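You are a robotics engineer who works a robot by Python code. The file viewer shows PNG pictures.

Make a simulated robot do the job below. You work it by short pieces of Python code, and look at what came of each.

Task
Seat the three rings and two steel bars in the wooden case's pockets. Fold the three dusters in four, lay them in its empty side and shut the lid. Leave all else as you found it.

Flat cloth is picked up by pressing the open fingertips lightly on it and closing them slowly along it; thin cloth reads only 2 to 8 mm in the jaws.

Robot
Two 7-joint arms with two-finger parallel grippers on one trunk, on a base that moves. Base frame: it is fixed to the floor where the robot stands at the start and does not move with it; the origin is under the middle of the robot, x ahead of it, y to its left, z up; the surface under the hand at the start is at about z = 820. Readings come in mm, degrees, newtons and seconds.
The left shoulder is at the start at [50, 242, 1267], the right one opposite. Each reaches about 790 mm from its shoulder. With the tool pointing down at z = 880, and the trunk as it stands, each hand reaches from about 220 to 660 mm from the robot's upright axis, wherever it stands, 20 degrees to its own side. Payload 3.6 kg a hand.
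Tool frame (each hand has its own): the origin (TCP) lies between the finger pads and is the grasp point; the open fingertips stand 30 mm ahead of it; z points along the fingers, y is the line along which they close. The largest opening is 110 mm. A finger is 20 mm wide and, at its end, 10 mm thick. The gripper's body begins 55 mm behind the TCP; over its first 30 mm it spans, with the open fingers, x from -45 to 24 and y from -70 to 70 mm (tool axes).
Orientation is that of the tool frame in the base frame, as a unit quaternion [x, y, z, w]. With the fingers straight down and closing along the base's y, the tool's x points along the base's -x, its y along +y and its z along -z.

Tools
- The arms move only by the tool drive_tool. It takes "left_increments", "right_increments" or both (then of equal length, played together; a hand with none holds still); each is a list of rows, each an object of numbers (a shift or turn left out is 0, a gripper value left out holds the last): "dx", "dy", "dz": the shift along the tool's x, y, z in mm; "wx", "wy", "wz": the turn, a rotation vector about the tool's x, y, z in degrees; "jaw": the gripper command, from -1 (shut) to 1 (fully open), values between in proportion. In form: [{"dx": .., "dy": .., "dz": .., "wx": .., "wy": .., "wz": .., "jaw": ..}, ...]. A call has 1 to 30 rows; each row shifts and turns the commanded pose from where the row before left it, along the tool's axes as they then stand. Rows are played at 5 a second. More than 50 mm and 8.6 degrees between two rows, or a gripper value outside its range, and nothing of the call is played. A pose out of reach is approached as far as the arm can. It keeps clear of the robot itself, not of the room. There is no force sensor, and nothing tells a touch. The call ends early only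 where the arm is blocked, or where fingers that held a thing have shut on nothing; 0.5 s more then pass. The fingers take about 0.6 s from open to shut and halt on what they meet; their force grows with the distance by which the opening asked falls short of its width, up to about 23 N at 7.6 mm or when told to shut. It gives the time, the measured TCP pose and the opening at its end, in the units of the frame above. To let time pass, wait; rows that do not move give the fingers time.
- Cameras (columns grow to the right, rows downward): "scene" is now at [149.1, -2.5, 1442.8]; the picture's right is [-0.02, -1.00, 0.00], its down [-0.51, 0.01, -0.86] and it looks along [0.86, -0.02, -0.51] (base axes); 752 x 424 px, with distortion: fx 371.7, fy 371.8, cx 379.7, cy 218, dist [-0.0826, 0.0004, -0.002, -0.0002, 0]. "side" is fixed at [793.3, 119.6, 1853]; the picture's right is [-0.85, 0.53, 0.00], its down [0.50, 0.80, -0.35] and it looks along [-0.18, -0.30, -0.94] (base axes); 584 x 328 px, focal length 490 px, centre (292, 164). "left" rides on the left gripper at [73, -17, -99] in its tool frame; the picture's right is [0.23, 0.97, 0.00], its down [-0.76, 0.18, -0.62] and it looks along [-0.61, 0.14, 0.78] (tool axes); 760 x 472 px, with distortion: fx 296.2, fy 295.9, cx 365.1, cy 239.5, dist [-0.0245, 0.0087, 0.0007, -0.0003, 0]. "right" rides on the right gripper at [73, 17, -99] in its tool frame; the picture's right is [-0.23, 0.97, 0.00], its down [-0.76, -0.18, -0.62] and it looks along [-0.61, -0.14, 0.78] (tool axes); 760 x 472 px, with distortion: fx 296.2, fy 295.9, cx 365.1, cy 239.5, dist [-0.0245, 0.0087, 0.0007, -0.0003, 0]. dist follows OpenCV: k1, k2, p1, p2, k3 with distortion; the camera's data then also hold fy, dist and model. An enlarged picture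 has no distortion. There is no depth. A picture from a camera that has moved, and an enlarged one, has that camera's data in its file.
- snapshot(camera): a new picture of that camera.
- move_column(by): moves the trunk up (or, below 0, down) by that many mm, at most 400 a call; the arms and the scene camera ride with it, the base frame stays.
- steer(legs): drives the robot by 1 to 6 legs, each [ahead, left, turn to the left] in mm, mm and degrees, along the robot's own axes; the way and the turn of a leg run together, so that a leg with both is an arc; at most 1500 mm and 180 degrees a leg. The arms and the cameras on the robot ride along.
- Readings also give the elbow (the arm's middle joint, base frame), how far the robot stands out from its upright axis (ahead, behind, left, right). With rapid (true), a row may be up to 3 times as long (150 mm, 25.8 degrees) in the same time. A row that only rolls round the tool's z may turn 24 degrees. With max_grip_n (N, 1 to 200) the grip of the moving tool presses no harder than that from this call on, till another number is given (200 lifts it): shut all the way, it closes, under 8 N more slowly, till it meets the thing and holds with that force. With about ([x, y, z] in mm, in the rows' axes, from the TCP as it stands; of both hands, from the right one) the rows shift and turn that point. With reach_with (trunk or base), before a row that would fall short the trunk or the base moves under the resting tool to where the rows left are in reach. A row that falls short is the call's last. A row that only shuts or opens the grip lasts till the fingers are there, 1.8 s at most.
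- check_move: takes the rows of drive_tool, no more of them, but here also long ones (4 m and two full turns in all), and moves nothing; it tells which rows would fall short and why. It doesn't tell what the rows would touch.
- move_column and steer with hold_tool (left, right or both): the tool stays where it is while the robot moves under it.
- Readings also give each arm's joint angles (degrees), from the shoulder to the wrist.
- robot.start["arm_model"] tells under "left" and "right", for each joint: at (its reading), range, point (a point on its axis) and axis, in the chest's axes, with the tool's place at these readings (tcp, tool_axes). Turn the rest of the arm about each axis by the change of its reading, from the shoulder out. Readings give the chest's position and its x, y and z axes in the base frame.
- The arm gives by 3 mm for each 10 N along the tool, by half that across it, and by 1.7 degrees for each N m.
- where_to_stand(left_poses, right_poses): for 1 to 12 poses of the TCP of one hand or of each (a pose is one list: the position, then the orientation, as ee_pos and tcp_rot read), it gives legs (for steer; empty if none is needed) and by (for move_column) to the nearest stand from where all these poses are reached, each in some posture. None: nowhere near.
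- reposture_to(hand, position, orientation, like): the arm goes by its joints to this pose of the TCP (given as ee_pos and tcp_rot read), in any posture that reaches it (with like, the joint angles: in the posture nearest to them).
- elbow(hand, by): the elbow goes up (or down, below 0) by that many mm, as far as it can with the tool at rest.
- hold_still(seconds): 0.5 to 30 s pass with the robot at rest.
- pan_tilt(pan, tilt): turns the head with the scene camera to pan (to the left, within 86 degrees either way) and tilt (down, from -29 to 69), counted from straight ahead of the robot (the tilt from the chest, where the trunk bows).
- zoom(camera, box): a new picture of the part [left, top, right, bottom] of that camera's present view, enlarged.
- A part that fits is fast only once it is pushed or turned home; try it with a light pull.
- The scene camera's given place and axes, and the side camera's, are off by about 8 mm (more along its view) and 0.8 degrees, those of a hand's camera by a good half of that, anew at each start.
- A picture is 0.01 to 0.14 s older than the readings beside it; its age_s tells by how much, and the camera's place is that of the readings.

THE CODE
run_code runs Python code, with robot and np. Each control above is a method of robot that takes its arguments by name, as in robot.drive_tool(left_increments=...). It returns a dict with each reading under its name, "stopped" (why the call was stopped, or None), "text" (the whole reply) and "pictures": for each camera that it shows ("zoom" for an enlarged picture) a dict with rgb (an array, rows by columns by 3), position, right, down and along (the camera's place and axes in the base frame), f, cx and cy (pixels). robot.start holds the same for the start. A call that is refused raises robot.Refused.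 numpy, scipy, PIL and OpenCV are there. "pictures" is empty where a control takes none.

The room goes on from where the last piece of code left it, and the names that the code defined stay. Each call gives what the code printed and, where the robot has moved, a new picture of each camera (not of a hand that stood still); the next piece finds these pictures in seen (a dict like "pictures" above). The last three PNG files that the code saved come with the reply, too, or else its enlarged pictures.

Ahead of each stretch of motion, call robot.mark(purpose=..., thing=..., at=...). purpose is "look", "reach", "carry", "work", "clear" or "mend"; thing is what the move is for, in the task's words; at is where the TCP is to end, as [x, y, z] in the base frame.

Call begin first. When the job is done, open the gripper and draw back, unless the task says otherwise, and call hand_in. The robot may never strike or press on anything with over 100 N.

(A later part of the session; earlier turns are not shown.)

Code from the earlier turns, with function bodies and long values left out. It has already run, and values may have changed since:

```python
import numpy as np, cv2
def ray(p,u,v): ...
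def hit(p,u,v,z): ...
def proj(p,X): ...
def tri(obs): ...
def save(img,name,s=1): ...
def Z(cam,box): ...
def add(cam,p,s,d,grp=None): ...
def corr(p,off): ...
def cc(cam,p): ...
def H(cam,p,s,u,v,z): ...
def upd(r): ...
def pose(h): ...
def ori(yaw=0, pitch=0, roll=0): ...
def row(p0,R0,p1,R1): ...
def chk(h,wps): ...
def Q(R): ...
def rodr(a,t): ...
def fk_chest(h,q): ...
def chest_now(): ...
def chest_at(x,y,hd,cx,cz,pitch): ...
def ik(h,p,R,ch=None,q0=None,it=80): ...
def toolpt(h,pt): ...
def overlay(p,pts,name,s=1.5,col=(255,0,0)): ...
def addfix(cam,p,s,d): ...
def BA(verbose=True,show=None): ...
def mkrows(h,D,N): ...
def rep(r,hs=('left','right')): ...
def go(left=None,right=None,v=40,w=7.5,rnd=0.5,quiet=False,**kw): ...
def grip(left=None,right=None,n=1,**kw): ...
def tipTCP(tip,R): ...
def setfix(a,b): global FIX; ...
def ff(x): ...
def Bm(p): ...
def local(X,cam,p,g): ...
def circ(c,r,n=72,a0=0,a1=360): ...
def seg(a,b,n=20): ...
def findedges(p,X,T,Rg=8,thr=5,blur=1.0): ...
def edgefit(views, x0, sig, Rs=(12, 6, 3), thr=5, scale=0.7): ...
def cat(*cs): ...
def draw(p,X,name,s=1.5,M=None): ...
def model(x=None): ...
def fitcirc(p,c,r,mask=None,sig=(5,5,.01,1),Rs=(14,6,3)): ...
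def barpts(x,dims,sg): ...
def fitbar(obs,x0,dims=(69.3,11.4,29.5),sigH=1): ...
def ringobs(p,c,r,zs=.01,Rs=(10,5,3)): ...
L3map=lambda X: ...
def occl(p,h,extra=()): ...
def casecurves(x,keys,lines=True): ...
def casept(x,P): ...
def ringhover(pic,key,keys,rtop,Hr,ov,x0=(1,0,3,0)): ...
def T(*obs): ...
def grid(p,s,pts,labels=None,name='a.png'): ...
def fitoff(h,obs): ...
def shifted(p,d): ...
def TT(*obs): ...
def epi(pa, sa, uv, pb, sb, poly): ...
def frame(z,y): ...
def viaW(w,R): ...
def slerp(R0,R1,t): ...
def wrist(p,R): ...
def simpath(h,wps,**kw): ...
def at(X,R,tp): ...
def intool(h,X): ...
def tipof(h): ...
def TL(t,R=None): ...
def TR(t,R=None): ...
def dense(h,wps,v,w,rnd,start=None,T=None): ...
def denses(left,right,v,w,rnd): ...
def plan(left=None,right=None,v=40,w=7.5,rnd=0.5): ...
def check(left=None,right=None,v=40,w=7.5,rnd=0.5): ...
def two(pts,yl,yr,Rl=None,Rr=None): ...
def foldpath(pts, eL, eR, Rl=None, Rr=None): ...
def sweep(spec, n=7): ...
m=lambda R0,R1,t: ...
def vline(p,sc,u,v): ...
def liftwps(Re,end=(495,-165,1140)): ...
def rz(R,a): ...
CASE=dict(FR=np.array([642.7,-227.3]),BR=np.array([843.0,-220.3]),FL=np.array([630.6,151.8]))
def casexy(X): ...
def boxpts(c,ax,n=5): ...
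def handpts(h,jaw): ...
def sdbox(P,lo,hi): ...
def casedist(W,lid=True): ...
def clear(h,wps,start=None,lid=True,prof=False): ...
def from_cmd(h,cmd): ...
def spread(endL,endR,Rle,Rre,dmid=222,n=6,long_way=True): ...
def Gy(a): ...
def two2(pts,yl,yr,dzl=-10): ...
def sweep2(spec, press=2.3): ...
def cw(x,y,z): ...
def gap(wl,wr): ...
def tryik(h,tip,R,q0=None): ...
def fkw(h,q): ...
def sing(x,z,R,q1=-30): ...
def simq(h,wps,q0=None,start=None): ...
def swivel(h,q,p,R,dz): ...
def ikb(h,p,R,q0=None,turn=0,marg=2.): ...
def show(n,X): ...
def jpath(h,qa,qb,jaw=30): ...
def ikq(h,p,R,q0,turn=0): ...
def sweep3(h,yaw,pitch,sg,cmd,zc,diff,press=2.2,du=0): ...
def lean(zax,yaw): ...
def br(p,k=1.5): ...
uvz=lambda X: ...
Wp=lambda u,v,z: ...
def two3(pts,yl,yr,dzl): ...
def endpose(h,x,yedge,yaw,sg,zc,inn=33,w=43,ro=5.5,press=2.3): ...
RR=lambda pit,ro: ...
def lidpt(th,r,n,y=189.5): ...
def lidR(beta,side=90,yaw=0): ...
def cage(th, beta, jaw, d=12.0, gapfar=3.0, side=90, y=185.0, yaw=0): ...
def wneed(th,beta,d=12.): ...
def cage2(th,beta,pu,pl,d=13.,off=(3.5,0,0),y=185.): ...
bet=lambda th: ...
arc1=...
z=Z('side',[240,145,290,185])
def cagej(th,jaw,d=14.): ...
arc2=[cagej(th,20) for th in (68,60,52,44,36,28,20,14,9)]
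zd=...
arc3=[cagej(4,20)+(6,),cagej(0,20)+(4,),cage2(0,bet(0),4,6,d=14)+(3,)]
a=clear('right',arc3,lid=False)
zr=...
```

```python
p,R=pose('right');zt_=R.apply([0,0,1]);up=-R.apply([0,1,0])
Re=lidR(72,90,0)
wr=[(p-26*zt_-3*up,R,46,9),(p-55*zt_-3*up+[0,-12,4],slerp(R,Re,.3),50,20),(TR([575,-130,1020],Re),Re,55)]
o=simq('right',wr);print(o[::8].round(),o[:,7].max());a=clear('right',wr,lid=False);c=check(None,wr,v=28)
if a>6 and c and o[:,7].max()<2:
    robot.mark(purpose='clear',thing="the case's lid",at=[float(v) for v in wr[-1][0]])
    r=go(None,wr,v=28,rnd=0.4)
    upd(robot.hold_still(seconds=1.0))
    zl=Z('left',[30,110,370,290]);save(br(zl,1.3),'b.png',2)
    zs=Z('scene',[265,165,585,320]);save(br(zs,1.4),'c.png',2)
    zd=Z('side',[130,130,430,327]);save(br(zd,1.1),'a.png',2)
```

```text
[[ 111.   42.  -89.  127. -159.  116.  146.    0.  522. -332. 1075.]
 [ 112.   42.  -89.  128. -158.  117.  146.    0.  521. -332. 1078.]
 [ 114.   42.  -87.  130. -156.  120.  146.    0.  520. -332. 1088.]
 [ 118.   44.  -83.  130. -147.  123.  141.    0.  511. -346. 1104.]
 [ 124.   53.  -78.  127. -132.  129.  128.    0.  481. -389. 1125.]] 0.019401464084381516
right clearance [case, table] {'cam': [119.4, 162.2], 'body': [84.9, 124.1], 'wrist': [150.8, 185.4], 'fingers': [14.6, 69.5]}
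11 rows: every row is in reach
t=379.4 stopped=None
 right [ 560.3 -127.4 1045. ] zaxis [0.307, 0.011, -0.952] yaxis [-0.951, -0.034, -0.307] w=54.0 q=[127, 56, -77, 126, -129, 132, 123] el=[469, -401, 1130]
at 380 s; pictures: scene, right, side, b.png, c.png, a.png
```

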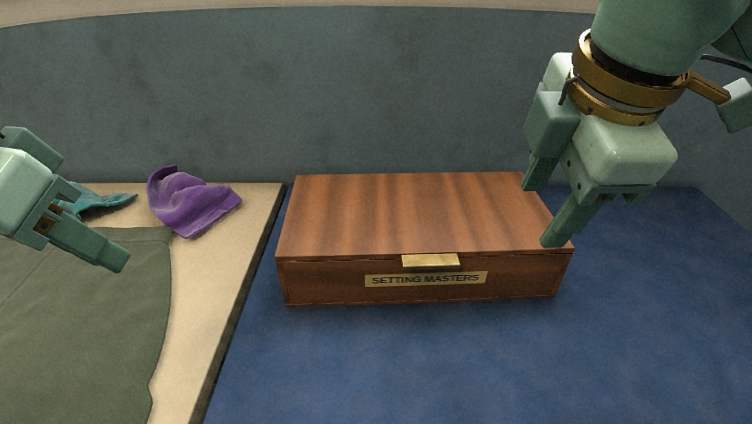

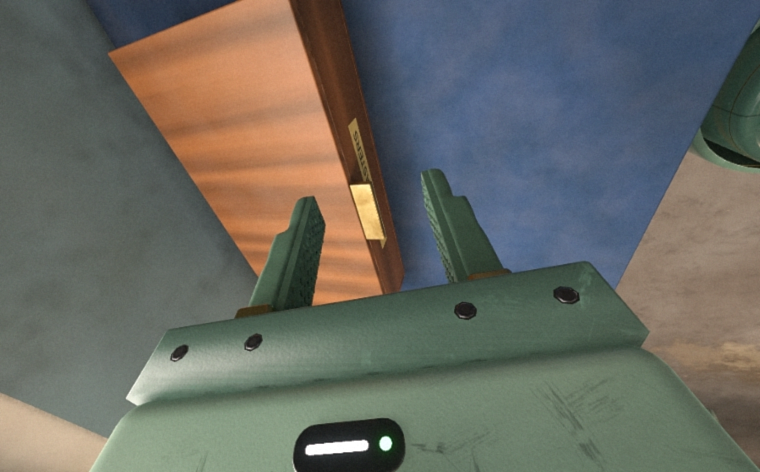

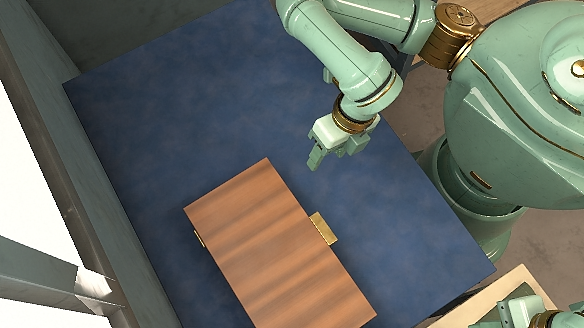

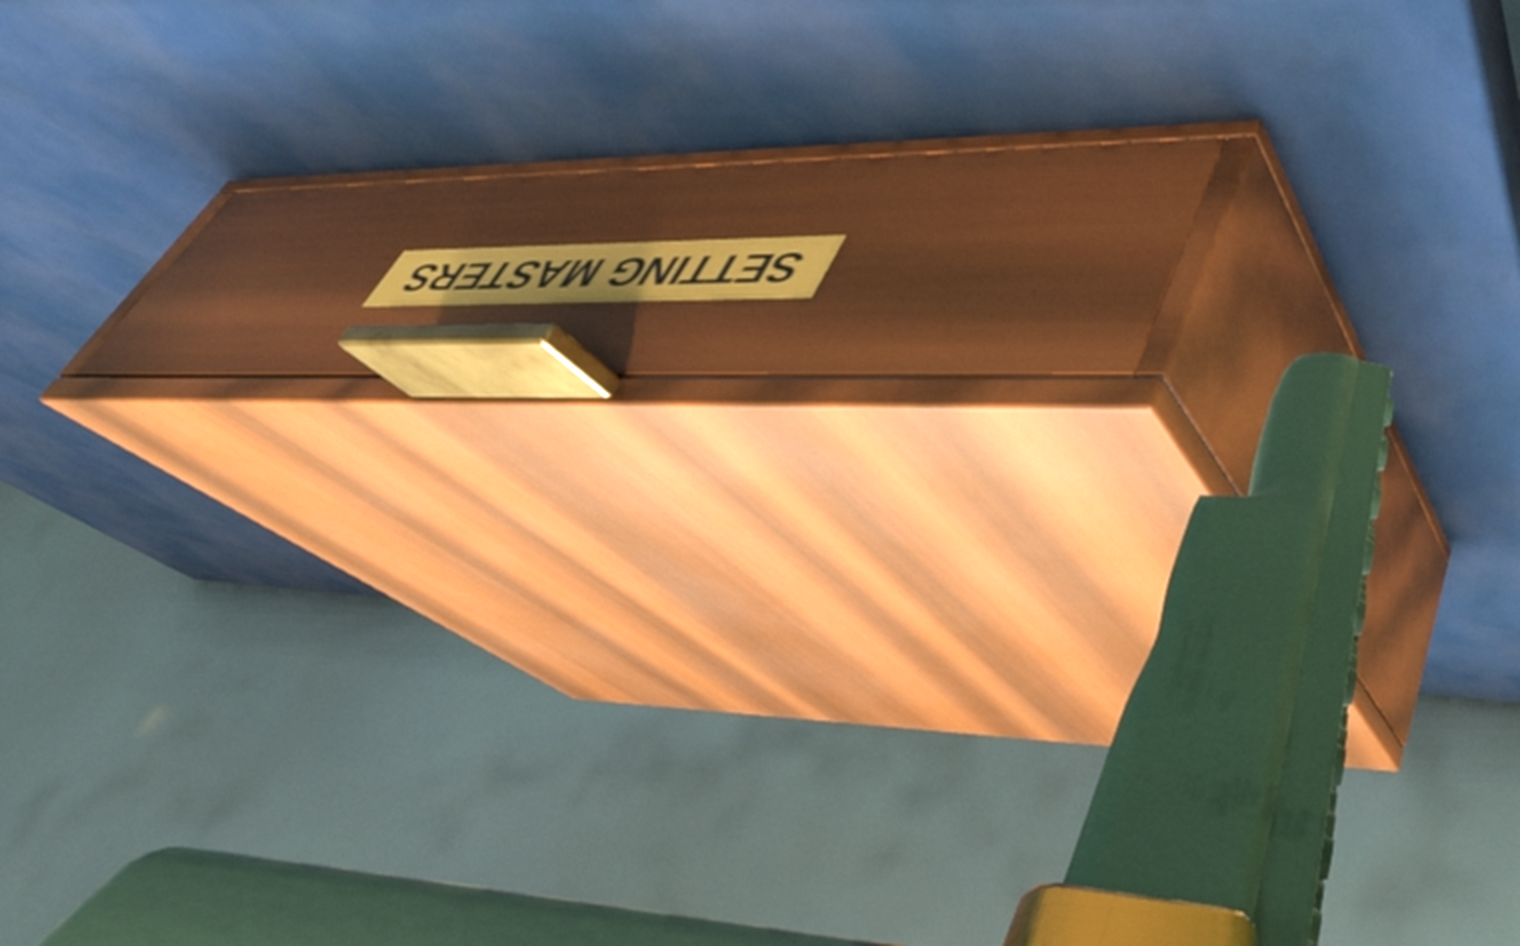

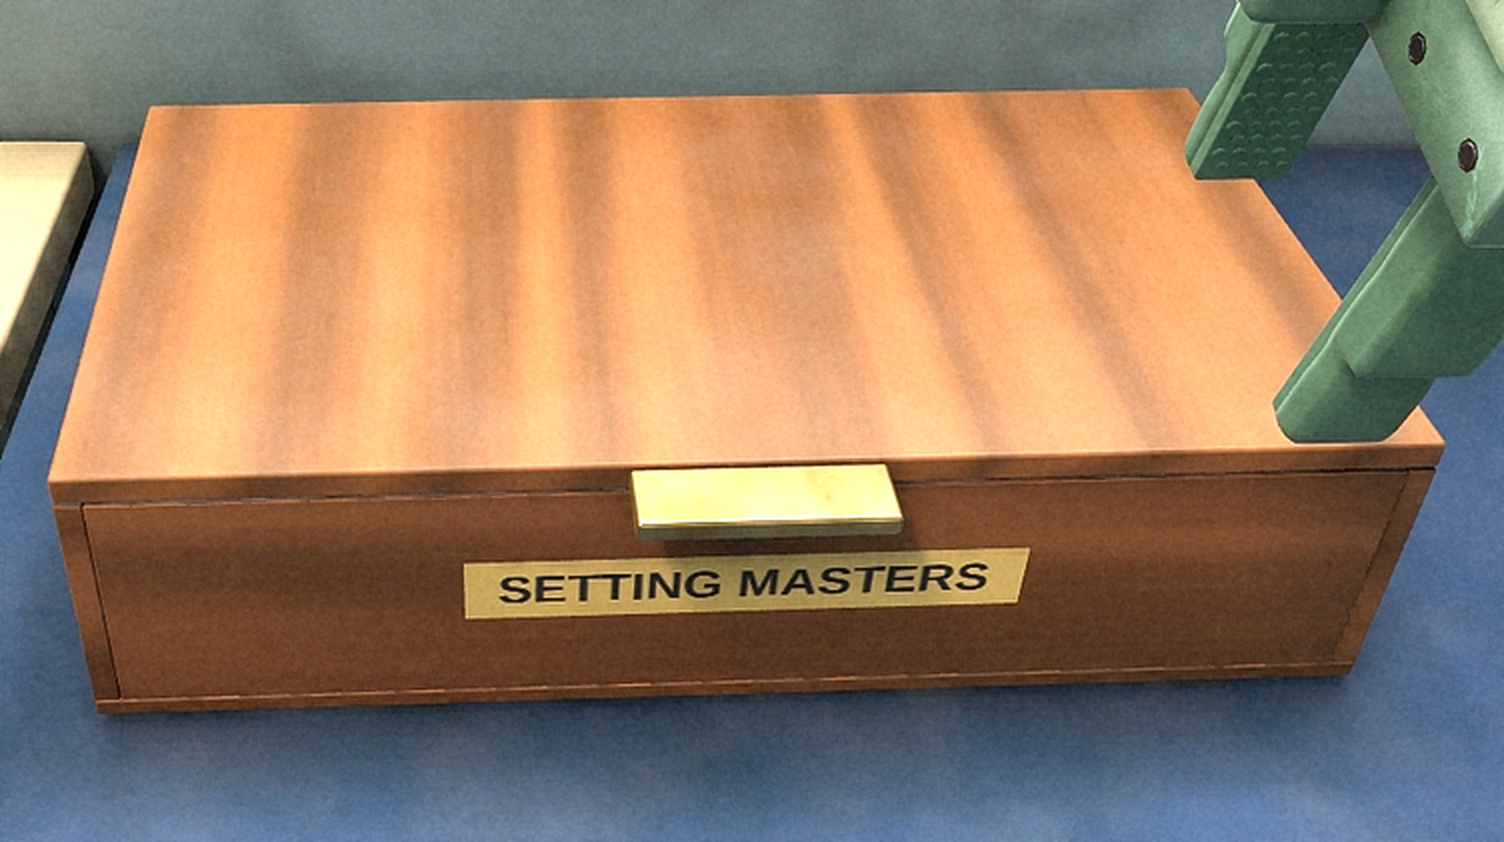

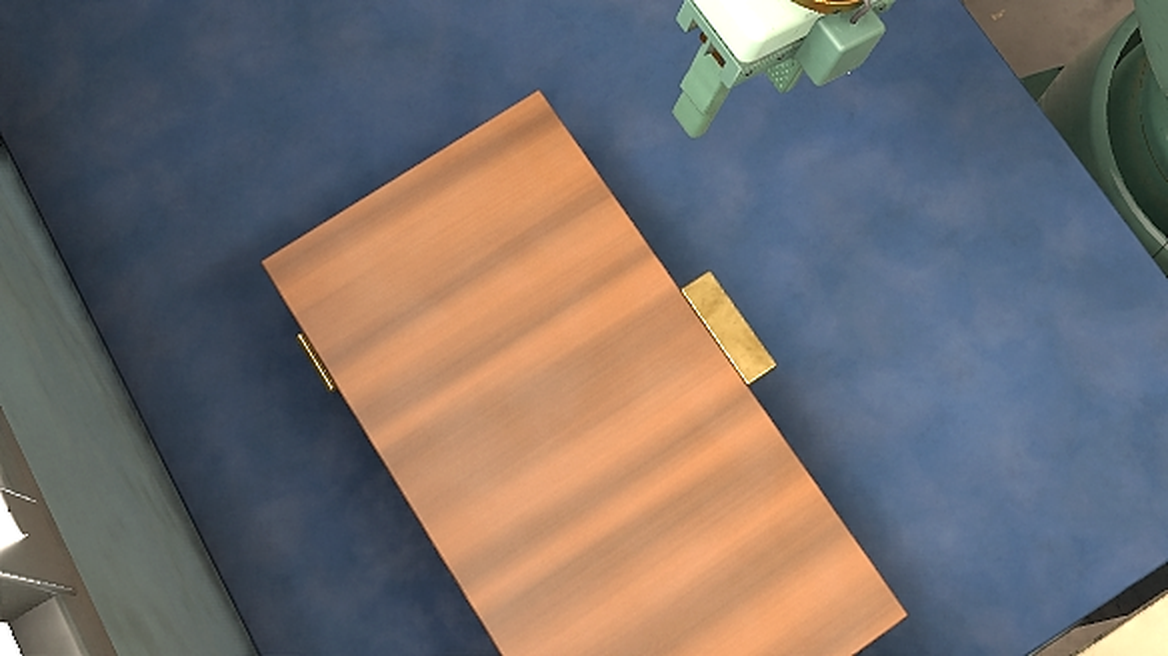

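```python
s0=robot.start['pictures']['side'];s1=robot.snapshot(camera='side')['pictures']['side']
save(np.vstack([s0['rgb'],s1['rgb']]),'a.png',2)
c0=robot.start['pictures']['scene'];c1=robot.snapshot(camera='scene')['pictures']['scene']
save(np.vstack([c0['rgb'],c1['rgb']]),'b.png',1.5)
print('lid corners now',[H('side',zd,2,u,v,914.5).round(1) for u,v in [(540,90),(262,263),(908,615)]],CASE)
```

```text
lid corners now [array([ 643.4, -227.5,  914.5]), array([ 843.3, -219.9,  914.5]), array([630.7, 152.1, 914.5])] {'FR': array([ 642.7, -227.3]), 'BR': array([ 843. , -220.3]), 'FL': array([630.6, 151.8])}
at 380 s; pictures: a.png, b.png
```

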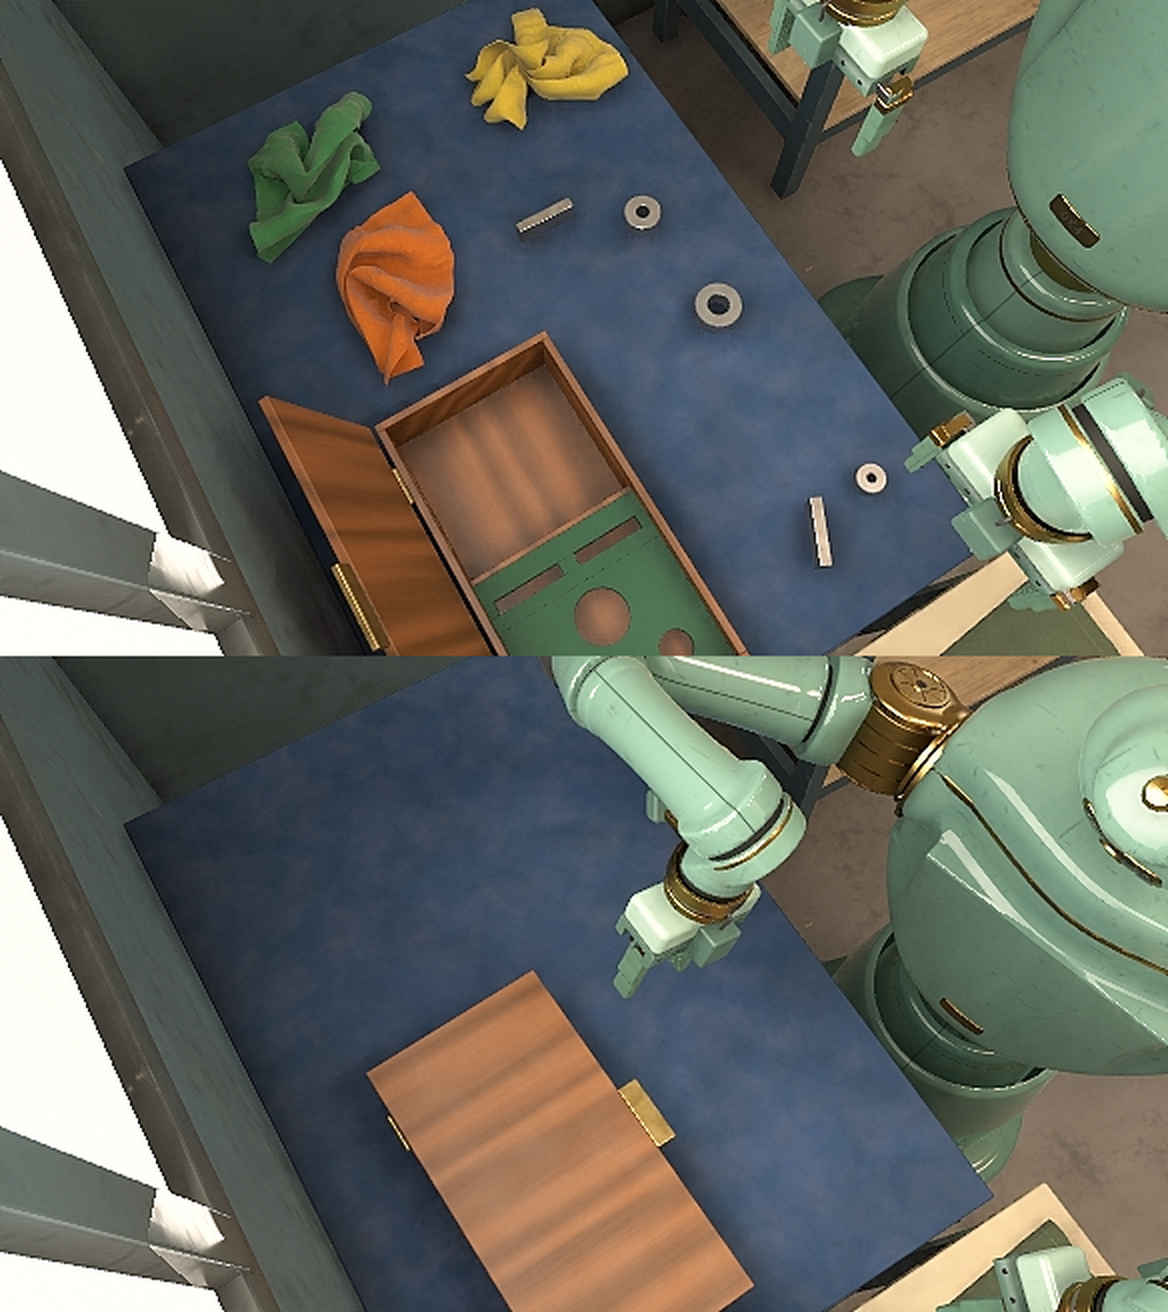

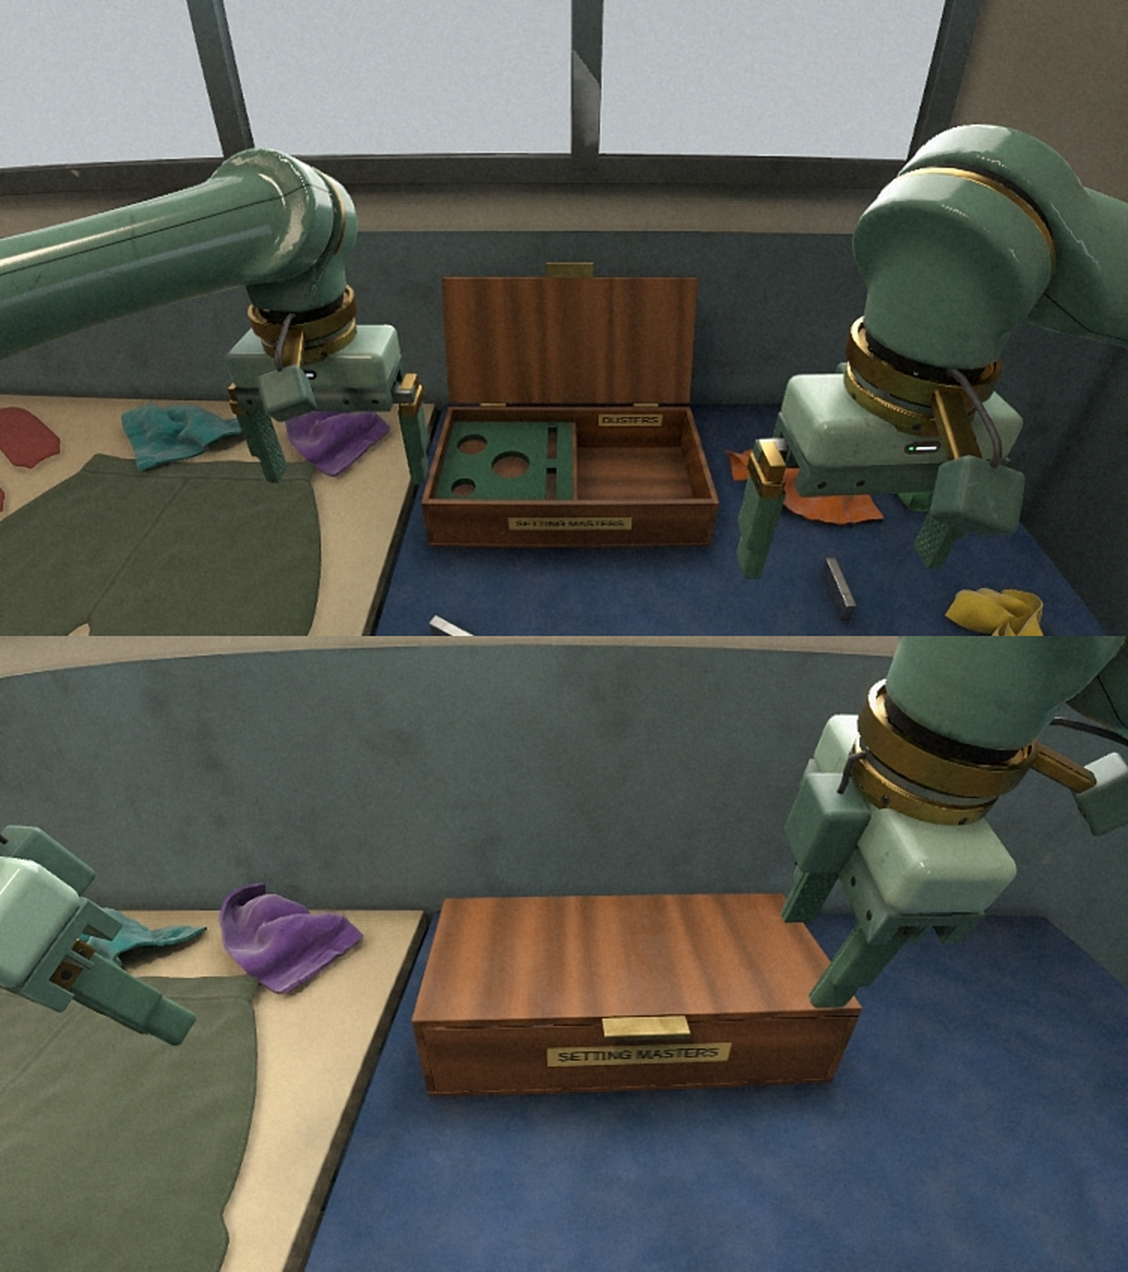

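Request:
hand_in()

```text
Handed in.
```

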